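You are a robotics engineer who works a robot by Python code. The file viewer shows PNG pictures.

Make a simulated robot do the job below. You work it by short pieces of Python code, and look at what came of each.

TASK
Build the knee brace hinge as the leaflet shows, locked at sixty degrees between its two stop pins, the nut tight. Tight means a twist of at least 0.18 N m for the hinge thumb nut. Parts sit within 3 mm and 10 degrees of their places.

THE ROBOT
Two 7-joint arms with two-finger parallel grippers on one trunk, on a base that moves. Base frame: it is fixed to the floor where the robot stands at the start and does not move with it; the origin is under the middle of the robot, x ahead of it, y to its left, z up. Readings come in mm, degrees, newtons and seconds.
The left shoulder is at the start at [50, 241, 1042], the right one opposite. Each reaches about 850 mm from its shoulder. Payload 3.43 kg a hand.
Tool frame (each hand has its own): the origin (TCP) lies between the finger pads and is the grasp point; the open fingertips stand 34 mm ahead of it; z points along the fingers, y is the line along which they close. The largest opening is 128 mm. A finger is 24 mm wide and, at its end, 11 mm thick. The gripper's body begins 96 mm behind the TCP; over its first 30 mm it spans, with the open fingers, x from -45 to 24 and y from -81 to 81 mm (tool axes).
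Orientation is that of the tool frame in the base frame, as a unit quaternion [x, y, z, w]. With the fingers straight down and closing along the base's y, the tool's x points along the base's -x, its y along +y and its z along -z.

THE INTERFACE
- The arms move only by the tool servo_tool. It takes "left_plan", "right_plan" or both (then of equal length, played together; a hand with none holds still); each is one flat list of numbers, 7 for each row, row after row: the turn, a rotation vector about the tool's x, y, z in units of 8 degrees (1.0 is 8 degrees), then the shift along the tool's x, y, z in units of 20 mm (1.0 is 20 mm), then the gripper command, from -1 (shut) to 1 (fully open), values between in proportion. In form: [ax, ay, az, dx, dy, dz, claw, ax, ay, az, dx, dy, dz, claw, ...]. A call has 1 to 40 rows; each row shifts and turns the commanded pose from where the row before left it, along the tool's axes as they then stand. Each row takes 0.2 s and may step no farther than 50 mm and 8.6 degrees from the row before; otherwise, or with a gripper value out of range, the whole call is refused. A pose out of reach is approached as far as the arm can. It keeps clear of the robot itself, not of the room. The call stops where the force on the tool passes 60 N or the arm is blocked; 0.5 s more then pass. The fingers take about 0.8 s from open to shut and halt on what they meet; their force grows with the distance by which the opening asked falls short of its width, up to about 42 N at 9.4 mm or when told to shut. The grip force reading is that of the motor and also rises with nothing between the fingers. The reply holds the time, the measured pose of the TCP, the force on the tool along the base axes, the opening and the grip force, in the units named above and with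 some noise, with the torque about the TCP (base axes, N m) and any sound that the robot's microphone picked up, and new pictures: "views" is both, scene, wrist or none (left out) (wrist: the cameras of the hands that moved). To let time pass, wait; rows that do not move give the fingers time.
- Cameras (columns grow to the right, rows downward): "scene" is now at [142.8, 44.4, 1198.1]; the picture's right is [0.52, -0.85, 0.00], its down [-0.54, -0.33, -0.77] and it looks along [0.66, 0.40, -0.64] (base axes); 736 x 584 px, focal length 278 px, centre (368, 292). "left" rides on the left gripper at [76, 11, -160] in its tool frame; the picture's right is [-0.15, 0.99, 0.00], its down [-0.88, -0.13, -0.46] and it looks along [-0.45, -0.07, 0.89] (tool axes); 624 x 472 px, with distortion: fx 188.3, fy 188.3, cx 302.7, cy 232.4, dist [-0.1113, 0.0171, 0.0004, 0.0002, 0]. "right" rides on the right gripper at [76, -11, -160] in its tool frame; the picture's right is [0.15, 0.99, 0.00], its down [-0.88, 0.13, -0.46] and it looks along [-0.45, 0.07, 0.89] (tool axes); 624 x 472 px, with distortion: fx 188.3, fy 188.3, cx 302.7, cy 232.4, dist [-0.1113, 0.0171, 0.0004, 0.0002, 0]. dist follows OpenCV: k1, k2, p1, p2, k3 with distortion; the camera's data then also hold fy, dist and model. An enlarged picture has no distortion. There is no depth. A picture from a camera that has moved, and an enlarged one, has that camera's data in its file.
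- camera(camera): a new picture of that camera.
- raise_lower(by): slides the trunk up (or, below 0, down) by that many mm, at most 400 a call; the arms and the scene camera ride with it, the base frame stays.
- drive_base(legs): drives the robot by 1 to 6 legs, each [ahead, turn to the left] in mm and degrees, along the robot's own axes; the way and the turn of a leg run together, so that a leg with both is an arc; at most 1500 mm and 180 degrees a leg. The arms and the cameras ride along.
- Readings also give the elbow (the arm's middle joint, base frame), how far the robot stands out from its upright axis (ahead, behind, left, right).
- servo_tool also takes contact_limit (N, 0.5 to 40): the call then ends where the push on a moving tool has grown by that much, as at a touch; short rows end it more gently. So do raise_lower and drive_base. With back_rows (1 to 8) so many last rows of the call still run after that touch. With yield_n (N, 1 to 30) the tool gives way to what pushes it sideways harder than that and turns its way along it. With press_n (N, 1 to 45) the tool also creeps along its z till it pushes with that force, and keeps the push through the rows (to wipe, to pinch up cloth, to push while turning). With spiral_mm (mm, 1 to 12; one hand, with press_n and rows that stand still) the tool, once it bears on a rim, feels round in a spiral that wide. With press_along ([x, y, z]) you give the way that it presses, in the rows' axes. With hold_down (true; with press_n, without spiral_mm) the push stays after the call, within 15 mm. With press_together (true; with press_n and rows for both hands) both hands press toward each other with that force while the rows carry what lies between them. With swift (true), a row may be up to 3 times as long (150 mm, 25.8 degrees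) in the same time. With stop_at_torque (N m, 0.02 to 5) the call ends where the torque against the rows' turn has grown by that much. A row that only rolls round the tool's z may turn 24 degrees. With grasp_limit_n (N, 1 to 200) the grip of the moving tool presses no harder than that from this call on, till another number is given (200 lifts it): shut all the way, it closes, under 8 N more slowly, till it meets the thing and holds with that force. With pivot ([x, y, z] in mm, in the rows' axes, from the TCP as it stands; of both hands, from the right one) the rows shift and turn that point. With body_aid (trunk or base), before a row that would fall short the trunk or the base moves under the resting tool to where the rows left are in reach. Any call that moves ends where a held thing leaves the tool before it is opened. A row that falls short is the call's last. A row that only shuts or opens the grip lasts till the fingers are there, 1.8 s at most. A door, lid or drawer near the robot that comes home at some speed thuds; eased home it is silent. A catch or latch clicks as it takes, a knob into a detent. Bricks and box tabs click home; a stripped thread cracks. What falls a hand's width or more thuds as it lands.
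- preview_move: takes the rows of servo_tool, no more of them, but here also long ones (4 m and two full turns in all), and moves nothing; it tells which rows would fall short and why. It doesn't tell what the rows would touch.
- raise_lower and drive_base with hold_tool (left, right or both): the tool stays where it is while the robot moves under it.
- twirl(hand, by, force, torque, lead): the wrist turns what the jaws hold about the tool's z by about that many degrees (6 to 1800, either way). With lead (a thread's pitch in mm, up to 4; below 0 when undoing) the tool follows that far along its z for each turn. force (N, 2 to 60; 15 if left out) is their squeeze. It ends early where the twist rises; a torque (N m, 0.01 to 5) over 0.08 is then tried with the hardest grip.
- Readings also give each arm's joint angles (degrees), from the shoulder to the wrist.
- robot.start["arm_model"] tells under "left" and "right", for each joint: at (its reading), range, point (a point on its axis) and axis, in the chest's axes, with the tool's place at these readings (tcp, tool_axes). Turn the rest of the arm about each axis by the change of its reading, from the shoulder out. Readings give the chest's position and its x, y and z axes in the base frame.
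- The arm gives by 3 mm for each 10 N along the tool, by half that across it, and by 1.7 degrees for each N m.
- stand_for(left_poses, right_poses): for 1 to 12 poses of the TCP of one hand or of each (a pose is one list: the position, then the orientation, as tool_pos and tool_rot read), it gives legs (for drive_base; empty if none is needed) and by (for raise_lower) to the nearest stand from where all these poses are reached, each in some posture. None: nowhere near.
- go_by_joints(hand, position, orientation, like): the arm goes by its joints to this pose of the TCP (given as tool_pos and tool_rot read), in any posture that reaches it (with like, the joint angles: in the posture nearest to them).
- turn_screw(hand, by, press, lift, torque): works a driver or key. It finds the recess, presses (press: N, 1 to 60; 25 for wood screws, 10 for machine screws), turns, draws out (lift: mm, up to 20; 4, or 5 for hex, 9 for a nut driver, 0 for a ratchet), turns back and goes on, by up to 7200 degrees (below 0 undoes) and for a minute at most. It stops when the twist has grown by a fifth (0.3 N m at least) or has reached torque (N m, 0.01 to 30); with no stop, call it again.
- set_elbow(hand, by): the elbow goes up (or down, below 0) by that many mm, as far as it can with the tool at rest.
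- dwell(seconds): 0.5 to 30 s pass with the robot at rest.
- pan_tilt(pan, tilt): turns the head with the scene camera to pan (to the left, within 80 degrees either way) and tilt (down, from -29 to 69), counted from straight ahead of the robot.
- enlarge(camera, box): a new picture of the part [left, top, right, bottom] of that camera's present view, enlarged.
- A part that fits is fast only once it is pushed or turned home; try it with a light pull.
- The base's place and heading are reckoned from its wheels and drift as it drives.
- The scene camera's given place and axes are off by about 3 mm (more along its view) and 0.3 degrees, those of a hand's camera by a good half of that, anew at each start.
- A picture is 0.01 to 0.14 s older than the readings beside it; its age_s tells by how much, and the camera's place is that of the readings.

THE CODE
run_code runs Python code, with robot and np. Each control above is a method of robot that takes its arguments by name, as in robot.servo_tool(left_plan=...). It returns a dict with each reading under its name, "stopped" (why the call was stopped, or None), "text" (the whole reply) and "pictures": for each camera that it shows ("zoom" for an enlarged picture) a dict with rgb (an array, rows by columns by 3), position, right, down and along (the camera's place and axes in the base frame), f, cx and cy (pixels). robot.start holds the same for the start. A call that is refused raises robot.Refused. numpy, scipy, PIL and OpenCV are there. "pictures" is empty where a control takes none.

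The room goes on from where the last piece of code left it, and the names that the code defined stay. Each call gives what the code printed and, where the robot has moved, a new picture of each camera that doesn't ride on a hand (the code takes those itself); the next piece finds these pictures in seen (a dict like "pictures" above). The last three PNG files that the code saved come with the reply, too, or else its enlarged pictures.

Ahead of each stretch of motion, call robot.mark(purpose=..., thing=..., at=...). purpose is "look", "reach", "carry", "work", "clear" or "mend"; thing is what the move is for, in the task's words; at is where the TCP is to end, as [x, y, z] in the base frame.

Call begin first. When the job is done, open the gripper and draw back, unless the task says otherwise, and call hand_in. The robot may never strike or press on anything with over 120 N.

Request:
begin()

```text
The code runs in /workdir/runs/start0.
clock: 0.0
left_tool_pos: [298.1, 324.8, 1072.7]
left_tool_rot: [0.001, 1.0, 0.0, 0.0]
left_force: [0.2, -0.3, -0.6]
left_ft_torque: [-0.03, 0.0, -0.05]
left_width: 127.9
left_grip_force: 0.0
left_joint angles: [1.7, 124.2, 33.1, 112.4, -43.9, 103.1, -142.1]
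left_elbow: [60.1, 490.7, 1226.1]
right_tool_pos: [372.4, 24.7, 1076.8]
right_tool_rot: [0.0, 1.0, 0.0, 0.001]
right_force: [0.5, 1.1, -0.2]
right_ft_torque: [0.01, 0.02, -0.02]
right_width: 128.0
right_grip_force: 0.0
right_joint angles: [126.8, 6.2, -85.6, 78.7, -54.8, 103.8, -101.6]
right_elbow: [295.7, -257.0, 1227.6]
trunk travel left (down, up): [-214.0, 187.0]
robot x, y, heading: [-1.3, -1.9, -0.1]
stands out: [417.0, 280.0, 566.0, 313.0]
chest position: [-0.1, -0.1, 1042.1]
chest axes: [[1.0, 0.0, 0.0], [0.0, 1.0, 0.0], [0.0, 0.0, 1.0]]
head pan, tilt: [31.4, 39.6]
at 0 s; pictures: scene
```

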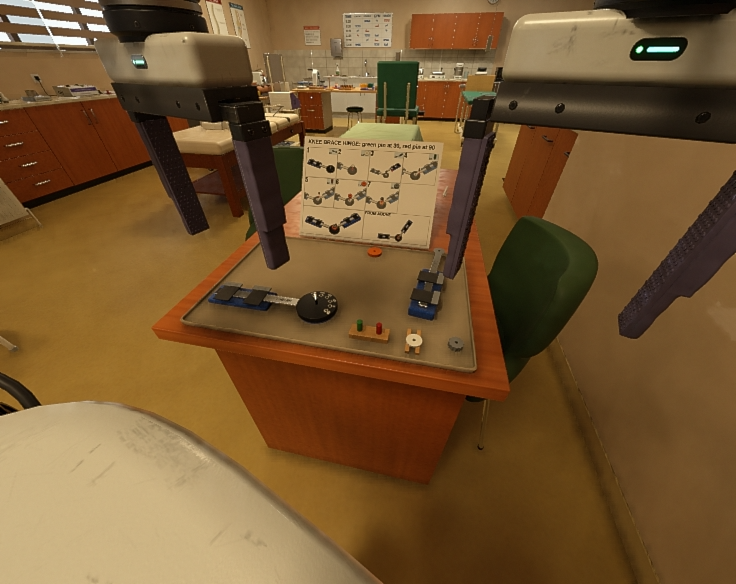

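```python
from PIL import Image
def save(p,name):
    Image.fromarray(p['rgb']).save(name)
print(robot.start.keys())
print(robot.start['arm_model'])
r=robot.enlarge(camera='scene',box=[295,135,450,255]); save(r['pictures']['zoom'],'a.png'); print(r['text']); print({k:v for k,v in r['pictures']['zoom'].items() if k!='rgb'}, r['pictures']['zoom']['rgb'].shape)
r=robot.enlarge(camera='scene',box=[190,230,490,390]); save(r['pictures']['zoom'],'b.png')
```

```text
dict_keys(['stopped', 'text', 'clock', 'left_tool_pos', 'left_tool_rot', 'left_force', 'left_ft_torque', 'left_width', 'left_grip_force', 'left_joint angles', 'left_elbow', 'right_tool_pos', 'right_tool_rot', 'right_force', 'right_ft_torque', 'right_width', 'right_grip_force', 'right_joint angles', 'right_elbow', 'trunk travel left (down, up)', 'robot x, y, heading', 'stands out', 'chest position', 'chest axes', 'head pan, tilt', 'pictures', 'arm_model'])
{'left': {'at': [1.69, 124.23, 33.13, 112.37, -43.95, 103.09, -142.05], 'range': [[-66.0, 170.0], [-23.0, 147.0], [-147.0, 147.0], [2.0, 144.0], [-164.0, 164.0], [-115.0, 115.0], [-172.0, 172.0]], 'point': [[50.0, 176.8, 0.0], [50.0, 241.2, 0.0], [48.5, 318.0, 52.3], [61.3, 491.3, 183.8], [141.0, 446.8, 219.6], [297.7, 324.6, 265.8], [297.7, 324.6, 210.8]], 'axis': [[0.0, -1.0, 0.0], [0.9996, 0.0, 0.0295], [0.0166, -0.8268, -0.5622], [0.5667, 0.471, -0.676], [-0.7681, 0.599, -0.2265], [0.615, 0.7885, -0.0001], [0.0001, 0.0001, 1.0]], 'slides': [False, False, False, False, False, False, False], 'tcp': [297.7, 324.6, 29.8], 'tool_axes': [[-1.0, 0.0, 0.0001], [0.0, 1.0, -0.0001], [-0.0001, -0.0001, -1.0]]}, 'right': {'at': [126.82, 6.22, -85.55, 78.67, -54.84, 103.84, -101.6], 'range': [[-66.0, 170.0], [-23.0, 147.0], [-147.0, 147.0], [2.0, 144.0], [-164.0, 164.0], [-115.0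, 115.0], [-172.0, 172.0]], 'point': [[50.0, -176.7, 0.0], [50.0, -241.1, 0.0], [124.0, -251.2, 55.4], [297.5, -254.9, 187.2], [331.7, -169.7, 221.6], [371.6, 24.2, 270.9], [371.7, 24.3, 215.9]], 'axis': [[0.0, -1.0, 0.0], [0.5994, 0.0, -0.8005], [0.7958, -0.1084, 0.5958], [-0.6043, -0.0771, 0.793], [0.1956, 0.9505, 0.2414], [-0.9794, 0.2017, -0.0006], [0.001, 0.0021, -1.0]], 'slides': [False, False, False, False, False, False, False], 'tcp': [371.9, 24.7, 34.9], 'tool_axes': [[-1.0, 0.0007, -0.001], [0.0007, 1.0, 0.0021], [0.001, 0.0021, -1.0]]}}
4.75 times; it has an f, cx and cy of its own
{'position': array([ 142.8,   44.4, 1198.1]), 'right': array([ 0.5205, -0.8539,  0.    ]), 'down': array([-0.5441, -0.3316, -0.7707]), 'along': array([ 0.6581,  0.4011, -0.6372]), 'f': 1320.2, 'cx': 346.6, 'cy': 752.6, 'age_s': 0.065} (584, 736, 3)
at 0 s; pictures: a.png, b.png
```

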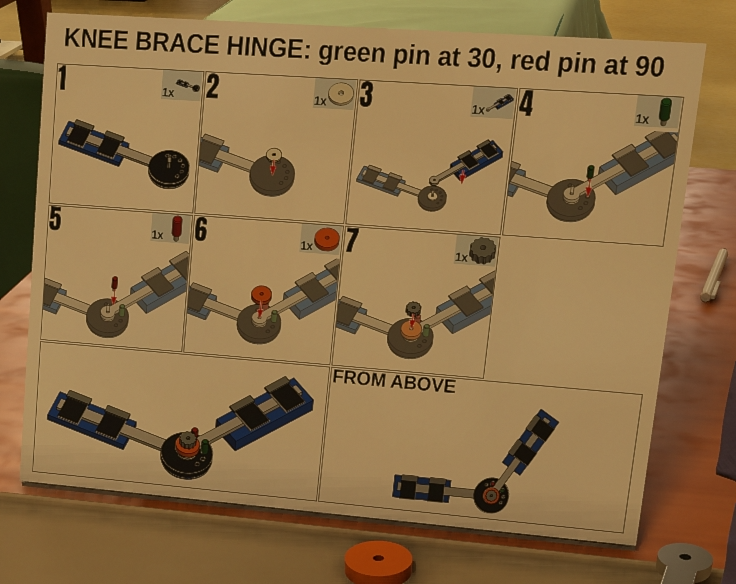

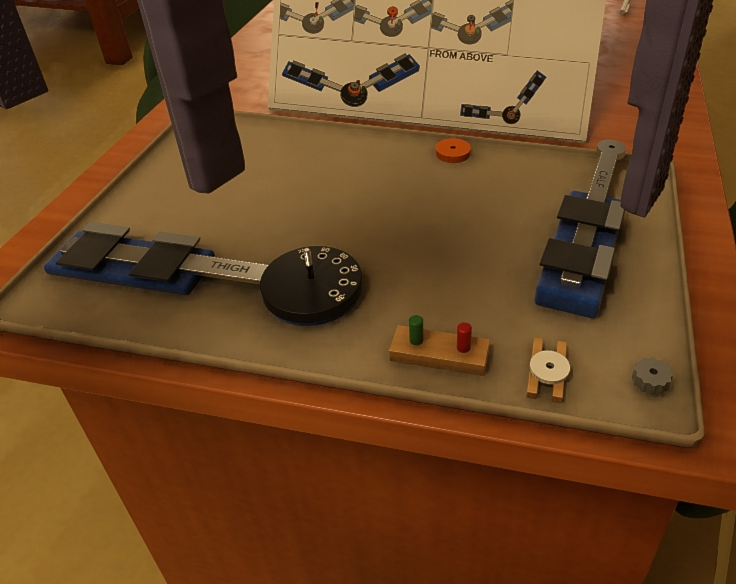

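```python
def zoom(cam,box,name):
    r=robot.enlarge(camera=cam,box=box); p=r['pictures']['zoom']; save(p,name); return p
p=zoom('scene',[300,145,375,205],'a.png')
p=zoom('scene',[365,145,445,208],'b.png')
p=zoom('scene',[298,190,378,253],'c.png')
```

```text
at 0 s; pictures: a.png, b.png, c.png
```

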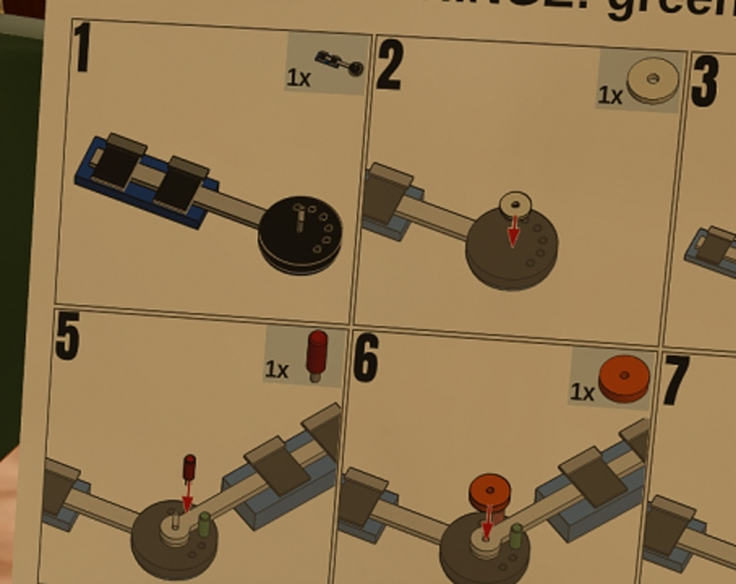

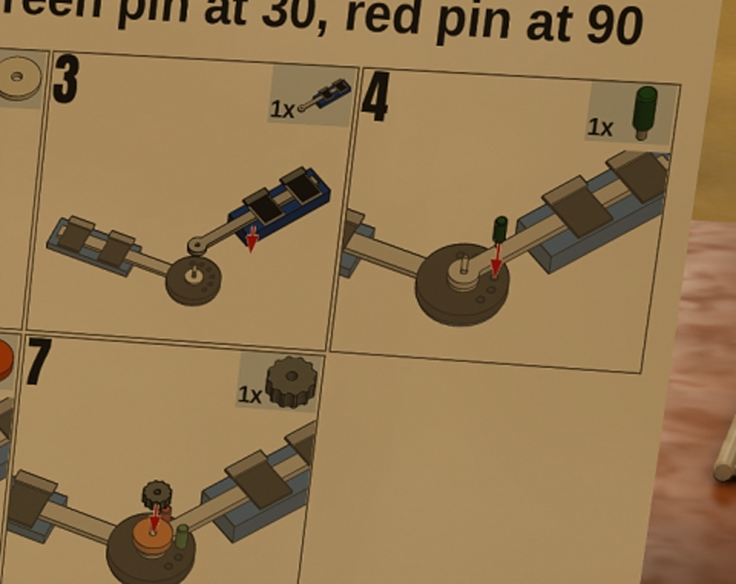

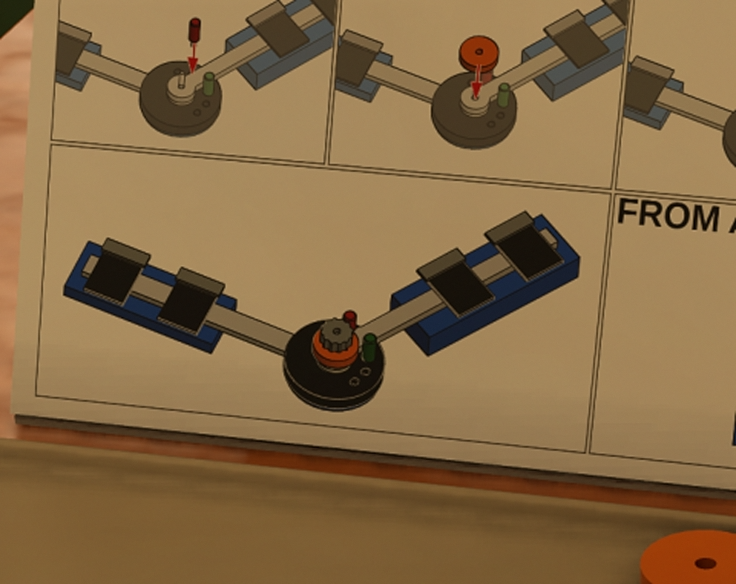

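```python
z1=zoom('scene',[280,275,355,335],'a.png')
z2=zoom('scene',[340,290,475,390],'b.png')
z3=zoom('scene',[360,238,470,325],'c.png')
```

```text
at 0 s; pictures: a.png, b.png, c.png
```

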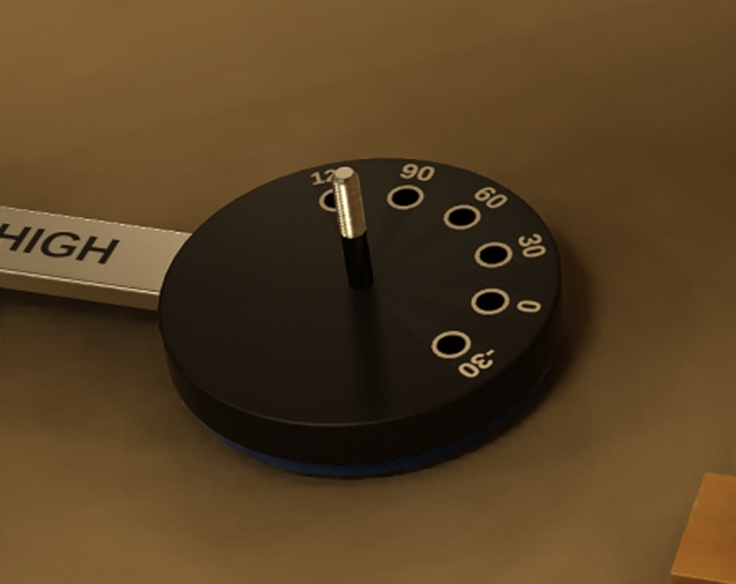

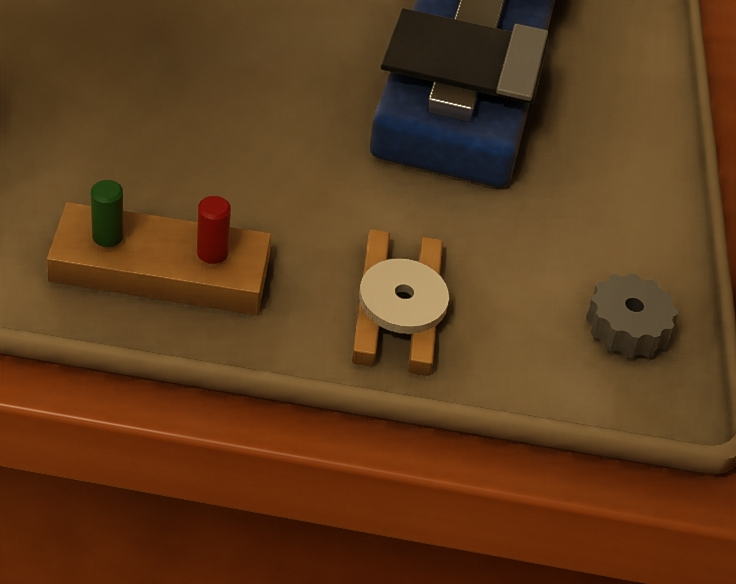

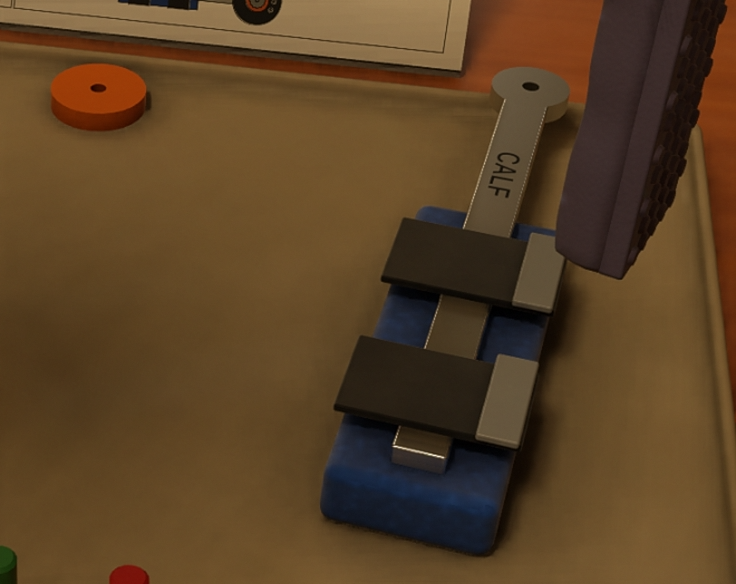

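```python
L0=robot.camera(camera='left')['pictures']['left']; save(L0,'a.png')
R0=robot.camera(camera='right')['pictures']['right']; save(R0,'b.png')
for p in (L0,R0): print({k:v for k,v in p.items() if k!='rgb'})
zoom('scene',[360,205,435,255],'c.png');
```

```text
{'position': array([ 221.8,  337.5, 1230.9]), 'right': array([ 1.468e-01,  9.891e-01, -6.000e-04]), 'down': array([ 0.8803, -0.1304,  0.4562]), 'along': array([ 0.4512, -0.0675, -0.8899]), 'f': 188.3, 'cx': 302.7, 'cy': 232.4, 'fy': 188.3, 'dist': array([-0.1113,  0.0171,  0.0004,  0.0002,  0.    ]), 'model': 'radial', 'age_s': 0.069}
{'position': array([ 294.5,   12.7, 1238.1]), 'right': array([-0.1461,  0.9892,  0.0018]), 'down': array([0.8799, 0.1292, 0.4571]), 'along': array([ 0.452 ,  0.0683, -0.8894]), 'f': 188.3, 'cx': 302.7, 'cy': 232.4, 'fy': 188.3, 'dist': array([-0.1113,  0.0171,  0.0004,  0.0002,  0.    ]), 'model': 'radial', 'age_s': 0.081}
at 0 s; pictures: a.png, b.png, c.png
```

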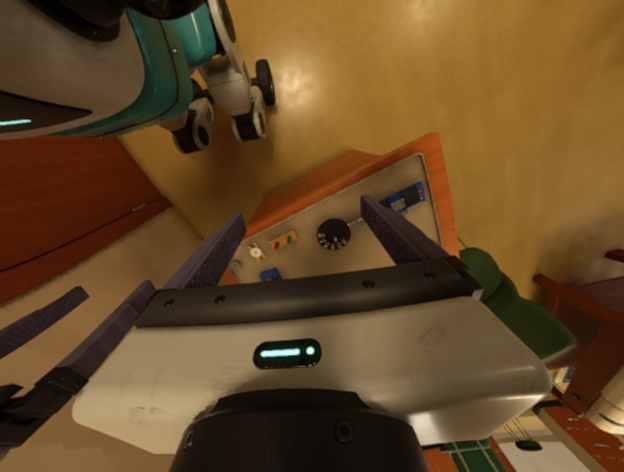

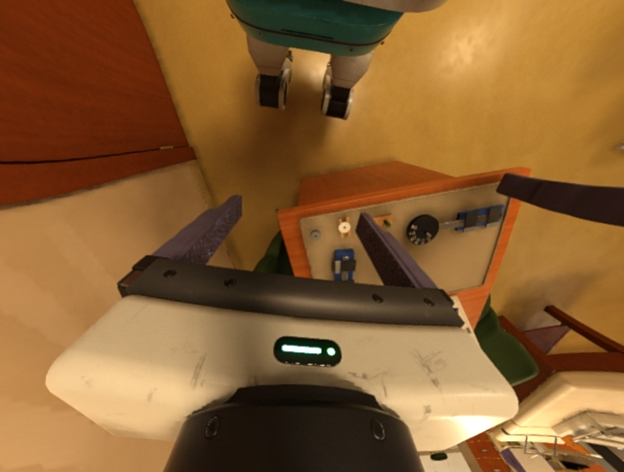

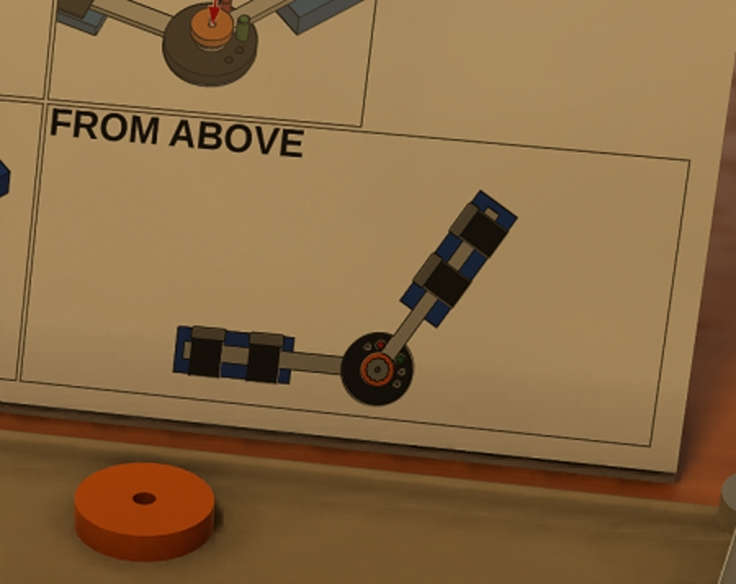

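```python
zl1=zoom('left',[305,210,365,258],'a.png')
zr1=zoom('right',[393,205,453,253],'b.png')
zl2=zoom('left',[222,220,308,285],'c.png')
for p in (z1,zl1,zr1,zl2): print({k:v for k,v in p.items() if k!='rgb'},p['rgb'].shape)
```

```text
{'position': array([ 142.8,   44.4, 1198.1]), 'right': array([ 0.5205, -0.8539,  0.    ]), 'down': array([-0.5441, -0.3316, -0.7707]), 'along': array([ 0.6581,  0.4011, -0.6372]), 'f': 2706.2, 'cx': 859.5, 'cy': 165.5, 'age_s': 0.065} (584, 736, 3)
{'position': array([ 221.8,  337.5, 1230.9]), 'right': array([ 1.468e-01,  9.891e-01, -6.000e-04]), 'down': array([ 0.8803, -0.1304,  0.4562]), 'along': array([ 0.4512, -0.0675, -0.8899]), 'f': 1820.6, 'cx': -5.0, 'cy': 220.0, 'age_s': 0.069} (471, 624, 3)
{'position': array([ 294.5,   12.7, 1238.1]), 'right': array([-0.1461,  0.9892,  0.0018]), 'down': array([0.8799, 0.1292, 0.4571]), 'along': array([ 0.452 ,  0.0683, -0.8894]), 'f': 1680.7, 'cx': -827.4, 'cy': 268.8, 'age_s': 0.081} (471, 624, 3)
{'position': array([ 221.8,  337.5, 1230.9]), 'right': array([ 1.468e-01,  9.891e-01, -6.000e-04]), 'down': array([ 0.8803, -0.1304,  0.4562]), 'along': array([ 0.4512, -0.0675, -0.8899]), 'f': 1327.2, 'cx': 586.4, 'cy': 89.2, 'age_s': 0.069} (471, 624, 3)
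at 0 s; pictures: a.png, b.png, c.png
```

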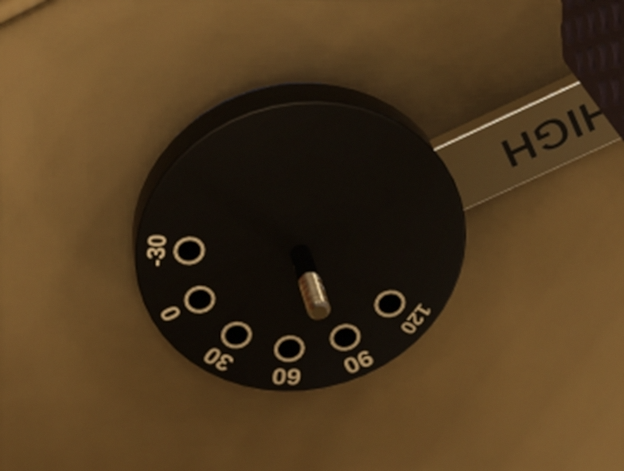

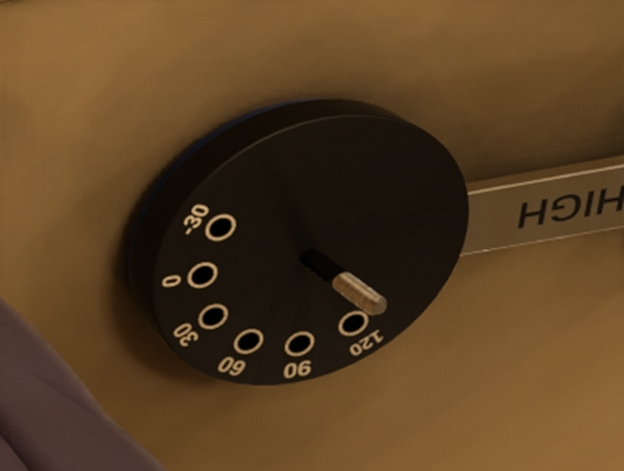

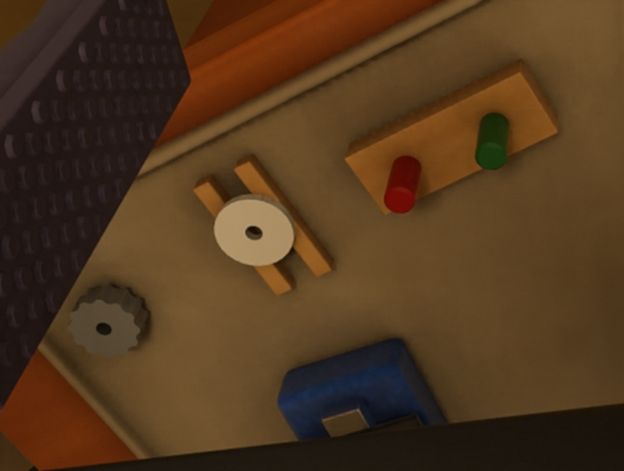

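```python
import cv2
np.set_printoptions(precision=1,suppress=True,linewidth=150)
def ray(p,u,v):
    if 'dist' in p:
        K=np.array([[p['f'],0,p['cx']],[0,p['fy'],p['cy']],[0,0,1]])
        x,y=cv2.undistortPoints(np.array([[[u,v]]],float),K,np.array(p['dist']))[0,0]
    else:
        x=(u-p['cx'])/p['f']; y=(v-p['cy'])/p['f']
    d=np.array(p['along'])+x*np.array(p['right'])+y*np.array(p['down'])
    return np.array(p['position'],float),d/np.linalg.norm(d)
def tri(*obs):
    A=np.zeros((3,3));b=np.zeros(3);rs=[]
    for p,u,v in obs:
        o,d=ray(p,u,v);M=np.eye(3)-np.outer(d,d);A+=M;b+=M@o;rs.append((o,M))
    X=np.linalg.solve(A,b)
    return X,np.array([np.linalg.norm(M@(X-o)) for o,M in rs])
def onz(p,u,v,z):
    o,d=ray(p,u,v);return o+d*(z-o[2])/d[2]
def proj(p,X):
    d=np.array(X,float)-p['position'];x=d@p['right']/(d@p['along']);y=d@p['down']/(d@p['along'])
    if 'dist' in p:
        k=p['dist'];r2=x*x+y*y;s=1+k[0]*r2+k[1]*r2*r2
        x,y=x*s+2*k[2]*x*y+k[3]*(r2+2*x*x),y*s+k[2]*(r2+2*y*y)+2*k[3]*x*y
    return np.array([p['cx']+p['f']*x,p['cy']+p['f']*y])
H={'-30':[(451,345),(189,250),(220,227)],'0':[(490,301),(199,299),(202,274)],'30':[(493,255),(236,335),(213,316)],'60':[(462,217),(289,348),(248,341)],'90':[(405,197),(345,337),(299,343)],'top':[(344,173),(318,310),(377,305)]}
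for k,v in H.items():
    print(k,*tri((z1,*v[0]),(zl1,*v[1]),(zr1,*v[2])), tri((zl1,*v[1]),(zr1,*v[2])))
zr2=zoom('right',[298,205,378,265],'a.png')
zr3=zoom('right',[440,185,520,245],'b.png')
z4=zoom('scene',[200,265,300,330],'c.png')
print('washer',tri((z2,404,291),(zl2,254,233)))
print('nut',tri((z2,634,305),(zl2,104,328)))
print('green',tri((z2,107,189),(zl2,491,156)))
print('red',tri((z2,214,206),(zl2,400,199)))
```

```text
-30 [467.2 354.1 783.8] [4.7 2.  2.9] (array([465. , 355.6, 785.4]), array([0.1, 0.1]))
0 [483.  355.3 784. ] [4.8 2.  3. ] (array([480.7, 356.8, 785.6]), array([0.1, 0.1]))
30 [496.3 364.7 783.9] [4.8 1.9 3.1] (array([493.9, 366.1, 785.9]), array([0.1, 0.1]))
60 [503.2 379.2 783.8] [5.  2.1 3.1] (array([500.6, 380.7, 785.7]), array([0.2, 0.2]))
90 [501.7 395.2 783.9] [5.1 2.1 3.2] (array([499.1, 396.6, 785.8]), array([0.1, 0.1]))
top [472.1 384.3 816.6] [5.2 2.3 3.1] (array([469.7, 385.8, 817.9]), array([0., 0.]))
washer (array([501.9, 156.8, 771.5]), array([1.3, 1.3]))
nut (array([536.8,  82.6, 774.8]), array([0.7, 0.7]))
green (array([467.5, 263.9, 796.4]), array([2.4, 2.4]))
red (array([480.8, 225.9, 796.5]), array([2.1, 2.1]))
at 0 s; pictures: a.png, b.png, c.png
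```

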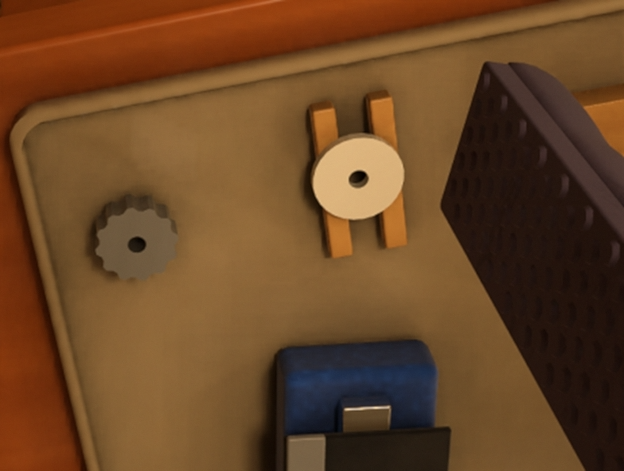

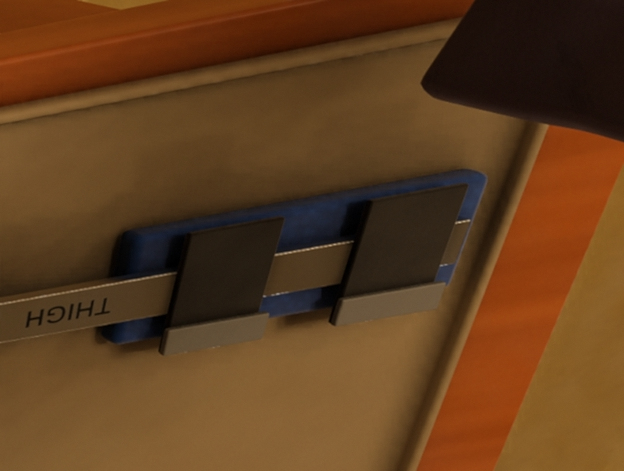

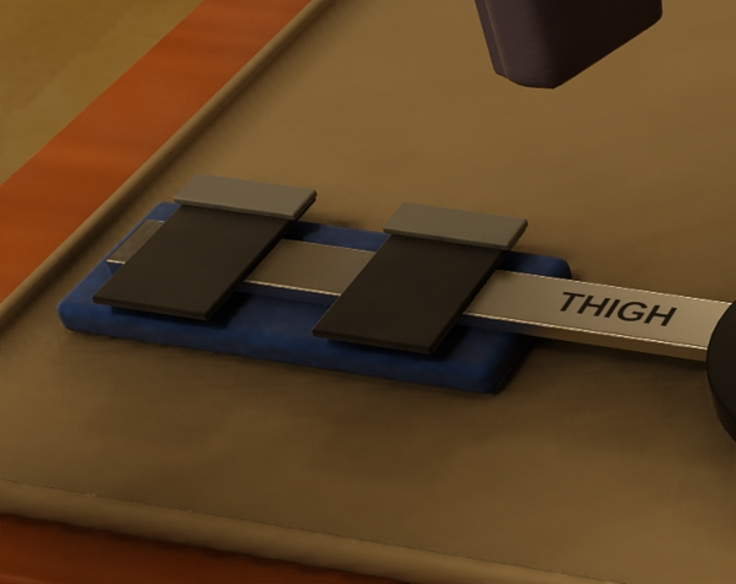

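```python
from scipy.spatial.transform import Rotation as Rot
from scipy.optimize import least_squares
pts={k:[('s',z1,*v[0]),('l',zl1,*v[1]),('r',zr1,*v[2])] for k,v in H.items()}
pts['washer']=[('s',z2,404,291),('l',zl2,254,233),('r',zr2,358,179)]
pts['nut']=[('s',z2,634,305),('l',zl2,104,328),('r',zr2,137,244)]
pts['green']=[('s',z2,107,189),('l',zl2,491,156)]
pts['red']=[('s',z2,214,206),('l',zl2,400,199)]
pts['blk1']=[('s',z2,49,259),('l',zl2,521,69)]
pts['blk2']=[('s',z2,260,291),('l',zl2,346,158)]
pts['blk3']=[('s',z2,67,204),('l',zl2,558,130)]
pts['st1']=[('s',z4,431,346),('r',zr3,190,234)]
pts['st2']=[('s',z4,312,331),('r',zr3,282,218)]
pts['st3']=[('s',z4,207,313),('r',zr3,372,202)]
pts['st4']=[('s',z4,94,297),('r',zr3,467,184)]
pts['barend1']=[('s',z2,430,98),('l',zl2,359,410),('r',zr2,389,405)]
pts['barend2']=[('s',z2,471,105),('l',zl2,323,419),('r',zr2,344,408)]
def adj(p,c):
    q=dict(p);R=np.array([p['right'],p['down'],p['along']]).T
    U,_,Vt=np.linalg.svd(R);R=U@Vt
    R2=R@Rot.from_rotvec(np.radians(c[3:6])).as_matrix()
    q['position']=np.array(p['position'])+R@c[:3];q['right'],q['down'],q['along']=R2.T
    return q
names=list(pts)
X0=np.array([tri(*[o[1:] for o in pts[k]])[0] for k in names])
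def res(x):
    C={'s':x[:6],'l':x[6:12],'r':x[12:18]};X=x[18:].reshape(-1,3);r=[]
    for k,P in zip(names,X):
        for c,p,u,v in pts[k]: r+=list((proj(adj(p,C[c]),P)-[u,v])/1.0)
    r+=list(x[:6]/[3,3,5,.3,.3,.3])+list(x[6:12]/[2,2,2.5,.2,.2,.2])+list(x[12:18]/[2,2,2.5,.2,.2,.2])
    return np.array(r)
s=least_squares(res,np.r_[np.zeros(18),X0.ravel()],loss='soft_l1')
print(np.round(s.x[:18].reshape(3,6),2).tolist(),s.cost)
P0=dict(zip(names,s.x[18:].reshape(-1,3)))
for k in names: print(k,P0[k])
CS,CL,CR=s.x[:6],s.x[6:12],s.x[12:18]
S0=adj(robot.start['pictures']['scene'],CS)
z1c,z2c,z3c,z4c=[adj(p,CS) for p in (z1,z2,z3,z4)]
# tray height from block vertical edge
def zfrom(p,u,v,xy):
    o,d=ray(p,u,v);t=((np.array(xy[:2])-o[:2])@d[:2])/(d[:2]@d[:2]);return o+t*d
print('blk bottom',zfrom(z2c,49,282,P0['blk1']),zfrom(z2c,258,314,P0['blk2']))
for n,(u,v) in {'tblFL':(153,328),'tblFR':(510,389),'trayFL':(180,321),'trayFR':(476,370),'leafL':(300,238),'leafR':(429,249)}.items(): print(n,onz(S0,u,v,756))
```

```text
[[-3.9, 0.44, -6.59, 0.11, -0.2, -0.3], [-0.24, 0.69, 1.37, 0.0, 0.06, -0.03], [-0.24, 0.2, -0.07, 0.05, -0.07, 0.11]] 11.726643797514289
-30 [466.1 355.8 784. ]
0 [481.9 357.  784.4]
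30 [495.1 366.3 784.3]
60 [501.9 380.9 784.3]
90 [500.4 396.8 784.5]
top [470.9 385.9 817.2]
washer [499.  159.4 774.6]
nut [534.9  85.3 777. ]
green [462.9 265.8 801.5]
red [476.7 228.2 800.9]
blk1 [442.6 279.4 774.2]
blk2 [470.4 204.4 774.8]
blk3 [470.1 289.5 774.5]
st1 [398.6 491.4 787.4]
st2 [386.4 531.6 783.8]
st3 [372.9 562.1 787.3]
st4 [359.5 598.4 787. ]
barend1 [580.1 187.5 794. ]
barend2 [583.4 171.3 794.2]
blk bottom [442.5 279.6 761.8] [470.4 204.4 762. ]
tblFL [245.6 661.6 756. ]
tblFR [499.8 -27.5 756. ]
trayFL [288.8 632.3 756. ]
trayFR [507.9  34.5 756. ]
leafL [717.3 666.7 756. ]
leafR [876.1 278.2 756. ]
at 0 s; pictures: none, as the robot has not moved
```

```python
zr2c=adj(zr2,CR); zl2c=adj(zl2,CL); zl1c=adj(zl1,CL)
def dist(p,a,b,z): return np.linalg.norm(onz(p,*a,z)-onz(p,*b,z))
print('washer d',dist(zr2c,(313,181),(404,175),774.6),'hole',dist(zr2c,(348.5,180),(368,178),774.6))
print('nut d',dist(zr2c,(96,246),(178,241),777),'hole',dist(zr2c,(128,245),(146,244),777))
print('pin d',dist(z2c,(198,205),(230,207),801), 'pin bottom',zfrom(z2c,212,252,P0['red']))
print('dial d',dist(zl1c,(136,255),(466,236),784.3),'hole',dist(zl1c,(279,348),(299,348),784.3),'stud',dist(zl1c,(302,297),(327,290),810))
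print('calf eye',onz(z3c,530,86,794),dist(z3c,(492,84),(569,92),794))
for n,(u,v) in {'end1':(393,446),'end2':(446,455),'neck1':(504,99),'neck2':(546,107),'s1a':(403,218),'s1b':(381,279),'s1c':(551,310),'s2a':(360,336),'s2b':(334,406),'s2c':(519,446),'s2d':(539,358)}.items(): print(n,onz(z3c,u,v,794 if n[0]!='s' else 797))
print('pad bottom',onz(z3c,322,518,762),onz(z3c,491,555,762))
print('pad top',onz(z3c,323,478,786),onz(z3c,501,508,786),onz(z3c,420,207,786))
print('cap',onz(z3c,98,88,772),dist(z3c,(51,90),(146,90),772))
print('rails',[onz(zr2c,u,v,770) for u,v in [(311,108),(332,106),(352,254),(329,257),(369,97),(391,95),(407,245),(385,248)]])
def ortho(p,z,x0,x1,y0,y1,s=1):
    xs=np.arange(x1,x0,-1/s);ys=np.arange(y1,y0,-1/s);Y,X=np.meshgrid(ys,xs)
    d=np.stack([X,Y,np.full_like(X,z)],-1)-p['position'];w=d@p['along'];x=d@p['right']/w;y=d@p['down']/w
    if 'dist' in p:
        k=p['dist'];r2=x*x+y*y;sc=1+k[0]*r2+k[1]*r2*r2;x,y=x*sc,y*sc
    return cv2.remap(p['rgb'],(p['cx']+p['f']*x).astype('f4'),(p['cy']+p['f']*y).astype('f4'),cv2.INTER_CUBIC)
Image.fromarray(ortho(S0,762,150,950,-100,750)).save('a.png')
Image.fromarray(ortho(R0,60,-400,1000,-600,900,0.5)).save('b.png')
print('wheel',onz(R0,270,110,80),onz(R0,338,120,80),'cab',onz(S0,268,447,0),onz(S0,428,483,0))
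```

```text
washer d 32.373588299678175 hole 6.937219999140644
nut d 29.837729400700898 hole 6.550762064500255
pin d 11.684178441920233 pin bottom [476.7 228.2 776.3]
dial d 91.17911577619054 hole 5.707766945968329 stud 6.789181826752565
calf eye [819.5 230.3 794. ] 31.77326110938738
end1 [579.9 187.6 794. ]
end2 [585.  171.2 794. ]
neck1 [803.9 235.8 794. ]
neck2 [807.1 218.7 794. ]
s1a [697.6 235.5 797. ]
s1b [657.8 226.9 797. ]
s1c [672.8 168.1 797. ]
s2a [623.5 219.5 797. ]
s2b [584.6 211.3 797. ]
s2c [598.2 151.7 797. ]
s2d [644.8 162.2 797. ]
pad bottom [568.5 204.5 762. ] [582.1 149.4 762. ]
pad top [562.1 203.5 786. ] [579.4 148.8 786. ] [723.3 238.1 786. ]
cap [753.6 402.3 772. ] 42.00648965007611
rails [array([476.4, 137.6, 770. ]), array([474.6, 144.8, 770. ]), array([531.5, 166.2, 770. ]), array([534., 158., 770.]), array([469.4, 156.8, 770. ]), array([467.6, 164.2, 770. ]), array([524.9, 185.4, 770. ]), array([527.3, 177.6, 770. ])]
wheel [ 174.2 -181.5   80. ] [169.5 191.7  80. ] cab [324.4 635.1   0. ] [548.2  35.4   0. ]
at 0 s; pictures: a.png, b.png
```

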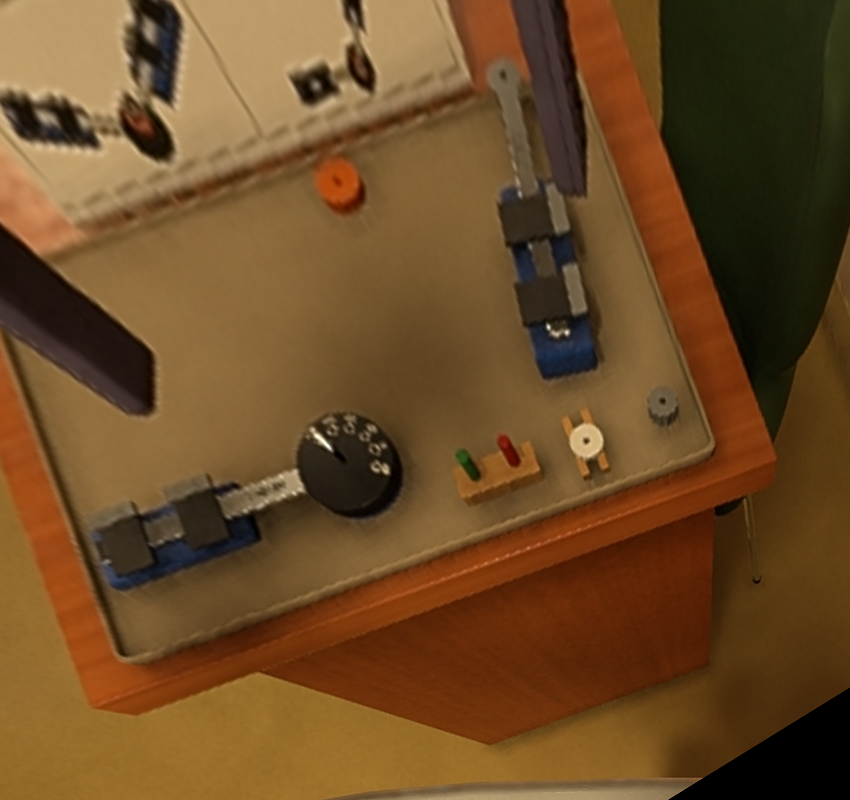

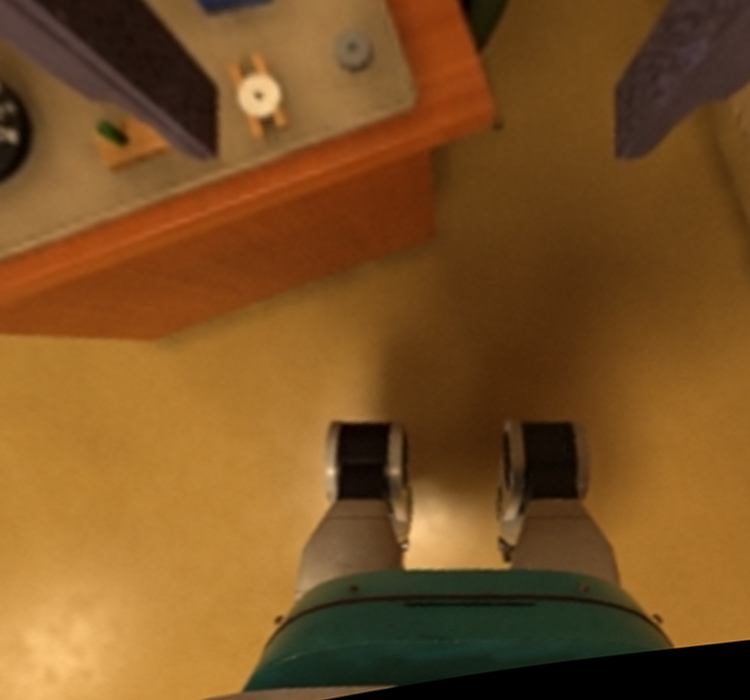

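```python
AM=robot.start['arm_model']
def fk(h,q):
    m=AM[h];R=np.eye(3);t=np.zeros(3);P=[]
    for i in range(7):
        a=np.array(m['axis'][i]);a=a/np.linalg.norm(a);p=np.array(m['point'][i])
        P.append(R@p+t)
        Ri=Rot.from_rotvec(a*np.radians(q[i]-m['at'][i])).as_matrix()
        t=R@(p-Ri@p)+t;R=R@Ri
    return R@np.array(m['tcp'])+t,R@np.array(m['tool_axes']).T,P
def down(yaw): return Rot.from_euler('z',yaw,degrees=True)*Rot.from_quat([0,1,0,0])
def ik(h,p,R,q0):
    rg=np.array(AM[h]['range'])
    def f(q):
        x,M,_=fk(h,q)
        return np.r_[x-p,200*Rot.from_matrix(M@R.as_matrix().T).as_rotvec(),0.005*(q-q0),0.5*((q-rg.mean(1))/(np.ptp(rg,axis=1)/2))**4]
    s=least_squares(f,np.clip(q0,rg[:,0]+.1,rg[:,1]-.1),bounds=(rg[:,0],rg[:,1]))
    return s.x,np.linalg.norm(s.fun[:6])
def drive_end(legs):
    x=np.zeros(2);h=0
    for d,a in legs:
        a=np.radians(a);c=d*np.sinc(a/2/np.pi);x+=c*np.array([np.cos(h+a/2),np.sin(h+a/2)]);h+=a
    return x,np.degrees(h)
RP=[('washer',[499,159,804],20),('dial',[471,386,860],20),('mid',[620,290,900],-80),('calf',[736,212,815],-168),('mid',[650,290,880],-90),('calfT',[555,372,850],-9),('green',[463,266,822],10),('gT',[495,366,835],10),('red',[477,228,822],20),('rT',[500,397,835],30),('nut',[535,85,803],20),('dial',[471,386,860],20),('dial',[471,386,860],-70)]
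LP=[('cap',[754,402,798],10),('dial',[471,386,860],-9),('thigh',[405,560,805],111)]
legs=[[60,48],[210,-28]]
B,hd=drive_end(legs);print(B,hd)
for dz in (0,100):
  for h,PP in (('right',RP),('left',LP)):
    q=np.array(AM[h]['at'])
    for n,p,y in PP:
        pl=Rot.from_euler('z',-hd,degrees=True).apply(np.array(p)-[B[0],B[1],1042+dz])
        q,e=ik(h,pl,down(y-hd),q);print(dz,h,n,q,round(e,1),fk(h,q)[2][3])
print(robot.stand_for(left_poses=[list(p)+list(down(y).as_quat()) for n,p,y in LP],right_poses=[list(p)+list(down(y).as_quat()) for n,p,y in RP if n!='mid'])['text'])
```

```text
[225.6 140. ] 20.000000000000004
0 right washer [ 104.    26.4 -102.6  135.1  -85.4   76.7  -73.2] 0.0 [ 328.9 -361.3   65.3]
0 right dial [106.7 -13.1 -94.4  86.1 -73.1  83.2 -82.4] 0.0 [ 335.3 -151.2   83.9]
0 right mid [ 116.1   10.3 -104.3   90.9  -64.2   81.2   -4.6] 0.0 [ 329.2 -277.5  131.1]
0 right calf [ 105.2   23.4 -110.3   85.9  -74.7   77.3   66.3] 0.0 [ 333.6 -346.8   69.7]
0 right mid [ 108.8   11.6 -100.7   86.8  -71.2   84.6    2.6] 0.0 [ 342.4 -284.    95.6]
0 right calfT [104.1  -5.6 -97.3  82.  -74.8  83.6 -65.1] 0.0 [ 348.  -191.2   72.1]
0 right green [105.6   4.2 -98.3 117.  -79.   76.8 -59.6] 0.0 [ 349.9 -244.1   80.9]
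0 right gT [104.   -8.2 -97.1  90.4 -76.   81.  -73.4] 0.0 [ 345.5 -177.1   71.2]
0 right red [106.5  11.8 -99.5 124.  -79.7  76.2 -70.4] 0.0 [ 345.8 -285.1   84.2]
0 right rT [102.3 -13.2 -96.4  81.2 -76.6  82.9 -97.2] 0.0 [ 340.9 -151.2   61.4]
0 right nut [ 102.8   46.9 -103.7  141.9  -87.9   80.5  -86.2] 0.0 [ 271.4 -454.2   45.5]
0 right dial [106.3 -13.1 -94.1  86.1 -73.5  83.5 -82.3] 0.0 [ 335.8 -151.3   82.1]
0 right dial [110.5 -13.5 -97.6  86.1 -69.   79.6   6.4] 0.0 [ 328.9 -149.3  101.2]
0 left cap [ -66.   147.    56.8   95.3  -72.4   49.9 -136.2] 103.1 [300.2 396.   99.4]
0 left dial [ -49.9  141.    59.9  131.7  -67.9   69.  -128.6] 0.0 [249.  423.  154.2]
0 left thigh [-27.3 104.   21.8 133.4 -85.1  77.1 -40.3] 0.0 [104.1 540.1  64.5]
100 right washer [  86.    25.4 -109.6  131.2 -107.1   76.6  -71.6] 0.0 [ 336.8 -357.3  -26.8]
100 right dial [ 88.2 -13.5 -96.8  86.4 -91.3  83.5 -80. ] 0.0 [ 346.7 -149.7  -11.6]
100 right mid [  97.7   11.5 -100.    93.6  -82.9   81.1    0.9] 0.0 [ 355.4 -283.8   37.7]
100 right calf [  87.4   23.8 -102.8   83.3  -90.8   75.9   67.9] 0.0 [ 340.9 -348.5  -17.9]
100 right mid [ 94.   12.  -99.7  88.3 -85.8  81.3   5.6] 0.0 [ 356.8 -286.5   17.9]
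100 right calfT [ 89.5  -6.  -99.7  81.6 -89.1  80.4 -63.4] 0.0 [ 356.2 -189.3   -6.2]
100 right green [  88.1    3.4 -104.8  114.8  -98.2   77.3  -57.4] 0.0 [ 360.2 -240.   -15.6]
100 right gT [ 86.6  -8.6 -99.8  89.1 -93.3  80.7 -71.8] 0.0 [ 352.9 -175.4  -21.4]
100 right red [  88.1   11.  -105.6  121.7 -100.1   77.4  -68. ] 0.0 [ 357.6 -281.4  -15.4]
100 right rT [ 85.  -13.4 -98.3  79.8 -93.5  82.1 -96.2] 0.0 [ 345.6 -150.   -28.7]
100 right nut [  80.9   46.3 -106.3  137.5 -111.4   79.6  -85.9] 0.0 [ 274.4 -451.8  -41.6]
100 right dial [ 86.7 -13.3 -95.6  86.4 -92.9  85.  -80.1] 0.0 [ 346.5 -150.5  -18.9]
100 right dial [ 88.  -13.4 -96.6  86.3 -91.6  83.7  10. ] 0.0 [ 346.6 -149.8  -12.9]
100 left cap [ -66.   147.    44.2  100.1  -75.6   34.4 -134.3] 137.1 [300.2 398.3  95.7]
100 left dial [ -62.   146.2   50.   132.   -87.1   57.7 -119.9] 0.0 [290.9 401.1 113.3]
100 left thigh [-45.5 116.1  14.  129.7 -97.8  52.2 -33. ] 0.0 [164.  517.4  84.9]
legs: None
by: None
at 0 s; pictures: scene
```

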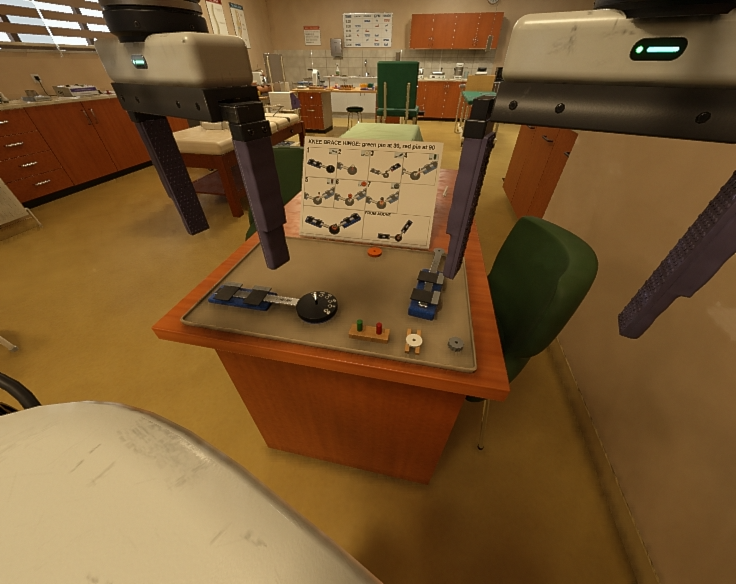

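```python
def rows_between(poses,g=1):
    out=[]
    for i in range(1,len(poses)):
        (p0,R0_),(p1,R1)=poses[i-1][:2],poses[i][:2]
        gi=poses[i][2] if len(poses[i])>2 else g
        out+=list(np.degrees((R0_.inv()*R1).as_rotvec())/8)+list(R0_.inv().apply(np.array(p1,float)-np.array(p0,float))/20)+[gi]
    return [float(x) for x in out]
st=robot.start
def pose(r,h): return np.array(r[h+'_tool_pos'],float),Rot.from_quat(r[h+'_tool_rot'])
def prev(h,seq,v0,w0):
    ps=[pose(st,h)]+[(np.array([v-v0,w-w0,z]),down(y)) for v,w,z,y in seq]
    return robot.preview_move(**{h+'_plan':rows_between(ps)})['text']
RS=[(523,-25,900,0),(523,-25,804,0),(523,-25,860,0),(576,197,870,0),(576,197,818,0),(576,197,880,0),(670,70,890,-95),(764,-59,880,-188),(764,-59,815,-188),(764,-59,880,-188),(700,50,880,-110),(650,154,870,-30),(650,154,815,-30),(527,87,880,0),(527,87,822,0),(591,170,835,0),(526,47,822,0),(607,197,835,10),(531,-107,860,0),(531,-107,803,0),(576,197,870,0)]
for v0,w0 in [(260,52),(235,52),(230,160)]:
    print(v0,w0,'R',prev('right',RS,v0,w0))
    print(' Rcap',prev('right',[(607,197,880,10),(847,113,860,0),(847,113,798,0)],v0,w0))
    print(' Lcap',prev('left',[(700,250,950,0),(847,113,860,-10),(847,113,798,-10),(576,197,870,-30),(576,400,830,0)],v0,w0))
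    print(' Lhold',prev('left',[(576,400,830,0),(576,400,805,90)],v0,w0))
```

```text
260 52 R every row is in reach
 Rcap right hand would fall short: row 2, 3 (row 2: the arm would meet the robot's body; short by 27.0 mm and 1.0 degrees; no clear posture reaches the last pose from here; it does with the base 100.0 mm ahead and 0.0 to the left; it does with the tool turned by [11.0, -11.0, 0.0] degrees about the base axes; with body_aid the robot looks for a place from which the rows are in reach)
 Lcap left hand would fall short: row 2, 3, 4, 5 (row 2: joint 1, 2 at its end (1 is at the shoulder); short by 155.0 mm and 7.0 degrees; another posture of the arm reaches the last pose; with body_aid the robot looks for a place from which the rows are in reach)
 Lhold every row is in reach
235 52 R every row is in reach
 Rcap right hand would fall short: row 2, 3 (row 2: the arm would meet the robot's body; short by 68.0 mm and 3.0 degrees; no clear posture reaches the last pose from here; it does with the base 100.0 mm ahead and 0.0 to the left; it does with the tool turned by [21.0, -21.0, 0.0] degrees about the base axes; with body_aid the robot looks for a place from which the rows are in reach)
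 Lcap left hand would fall short: row 2, 3, 4 (row 2: joint 1, 2 at its end (1 is at the shoulder); short by 173.0 mm and 8.0 degrees; another posture of the arm reaches the last pose; with body_aid the robot looks for a place from which the rows are in reach)
 Lhold every row is in reach
230 160 R every row is in reach
 Rcap every row is in reach
 Lcap left hand would fall short: row 1, 2, 3, 4, 5 (row 1: joint 2 at its end (1 is at the shoulder); short by 64.0 mm and 0.0 degrees; another posture of the arm reaches the last pose; with body_aid the robot looks for a place from which the rows are in reach)
 Lhold every row is in reach
at 0 s; pictures: scene
```

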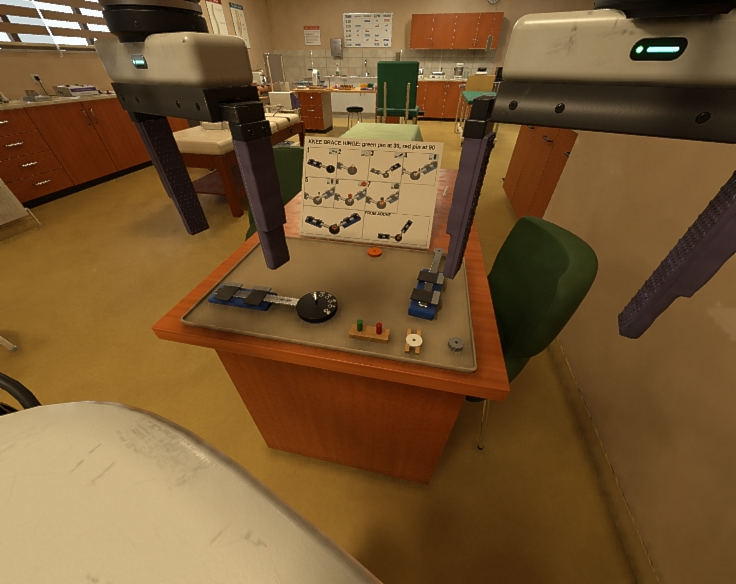

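```python
def prev(h,seq,v0,w0,hd=0):
    Rz=Rot.from_euler('z',-hd,degrees=True)
    ps=[pose(st,h)]+[(Rz.apply([v-v0,w-w0,z]),down(y-hd)) for v,w,z,y in seq]
    return robot.preview_move(**{h+'_plan':rows_between(ps)})['text'][:130]
for v0,w0,hd in [(230,160,0),(245,160,0),(240,190,0),(210,150,10),(200,180,10),(170,150,20),(160,180,20)]:
    print(v0,w0,hd,'R',prev('right',RS,v0+10,w0,hd))
    print('   Rcap',prev('right',[(607,197,880,10),(847,113,860,0),(847,113,798,0)],v0-10,w0,hd))
    print('   Lhold',prev('left',[(576,410,830,0),(576,410,805,0)],v0-10,w0,hd))
```

```text
230 160 0 R every row is in reach
   Rcap every row is in reach
   Lhold every row is in reach
245 160 0 R every row is in reach
   Rcap every row is in reach
   Lhold every row is in reach
240 190 0 R every row is in reach
   Rcap every row is in reach
   Lhold every row is in reach
210 150 10 R right hand would fall short: row 2, 3, 20 (row 2: joint 4 at its end (1 is at the shoulder); short by 60.0 mm and 0.0 degrees; ano
   Rcap every row is in reach
   Lhold every row is in reach
200 180 10 R right hand would fall short: row 2 (row 2: joint 4 at its end (1 is at the shoulder); short by 37.0 mm and 0.0 degrees; another po
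   Rcap every row is in reach
   Lhold every row is in reach
170 150 20 R right hand would fall short: row 2, 3 (row 2: joint 4 at its end (1 is at the shoulder); short by 71.0 mm and 0.0 degrees; another
   Rcap every row is in reach
   Lhold left hand would fall short: row 1, 2 (row 1: joint 1, 2 at its end (1 is at the shoulder); short by 60.0 mm and 3.0 degrees; anoth
160 180 20 R right hand would fall short: row 2 (row 2: joint 4 at its end (1 is at the shoulder); short by 24.0 mm and 0.0 degrees; another po
   Rcap every row is in reach
   Lhold left hand would fall short: row 1, 2 (row 1: joint 1, 2 at its end (1 is at the shoulder); short by 92.0 mm and 4.0 degrees; anoth
at 0 s; pictures: scene
```

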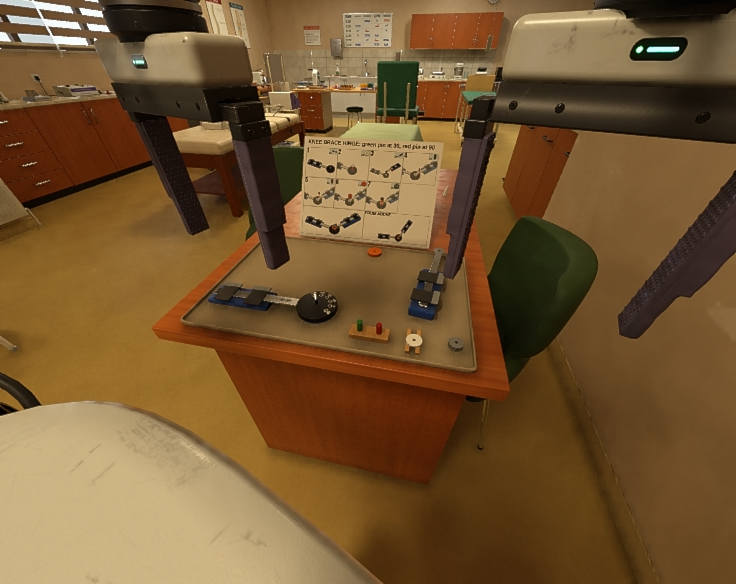

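```python
def ortho2(p,z,x0,x1,y0,y1,s):
    im=ortho(p,z,x0,x1,y0,y1,s)
    xs=np.arange(x1,x0,-1/s);ys=np.arange(y1,y0,-1/s);Y,X=np.meshgrid(ys,xs)
    d=np.stack([X,Y,np.full_like(X,z)],-1)-p['position'];im[d@p['along']<=0]=0
    return im
legs=[[0,69],[198,0],[118,-48.5]]
B,hd=drive_end(legs);print(B,hd)
ims=[]
for p in (L0,R0):
    im=ortho2(p,0,-1000,1000,-1000,1200,0.3).copy()
    for c,r in [((0,0),400),(B,400),((0,0),570),(B,570)]:
        cv2.circle(im,(int((1200-c[1])*.3),int((1000-c[0])*.3)),int(r*.3),(255,0,0) if r==400 else (0,0,255),1)
    ims.append(im)
Image.fromarray(np.hstack(ims)).save('a.png')
```

```text
[152.3 265.5] 20.499999999999996
at 0 s; pictures: a.png
```

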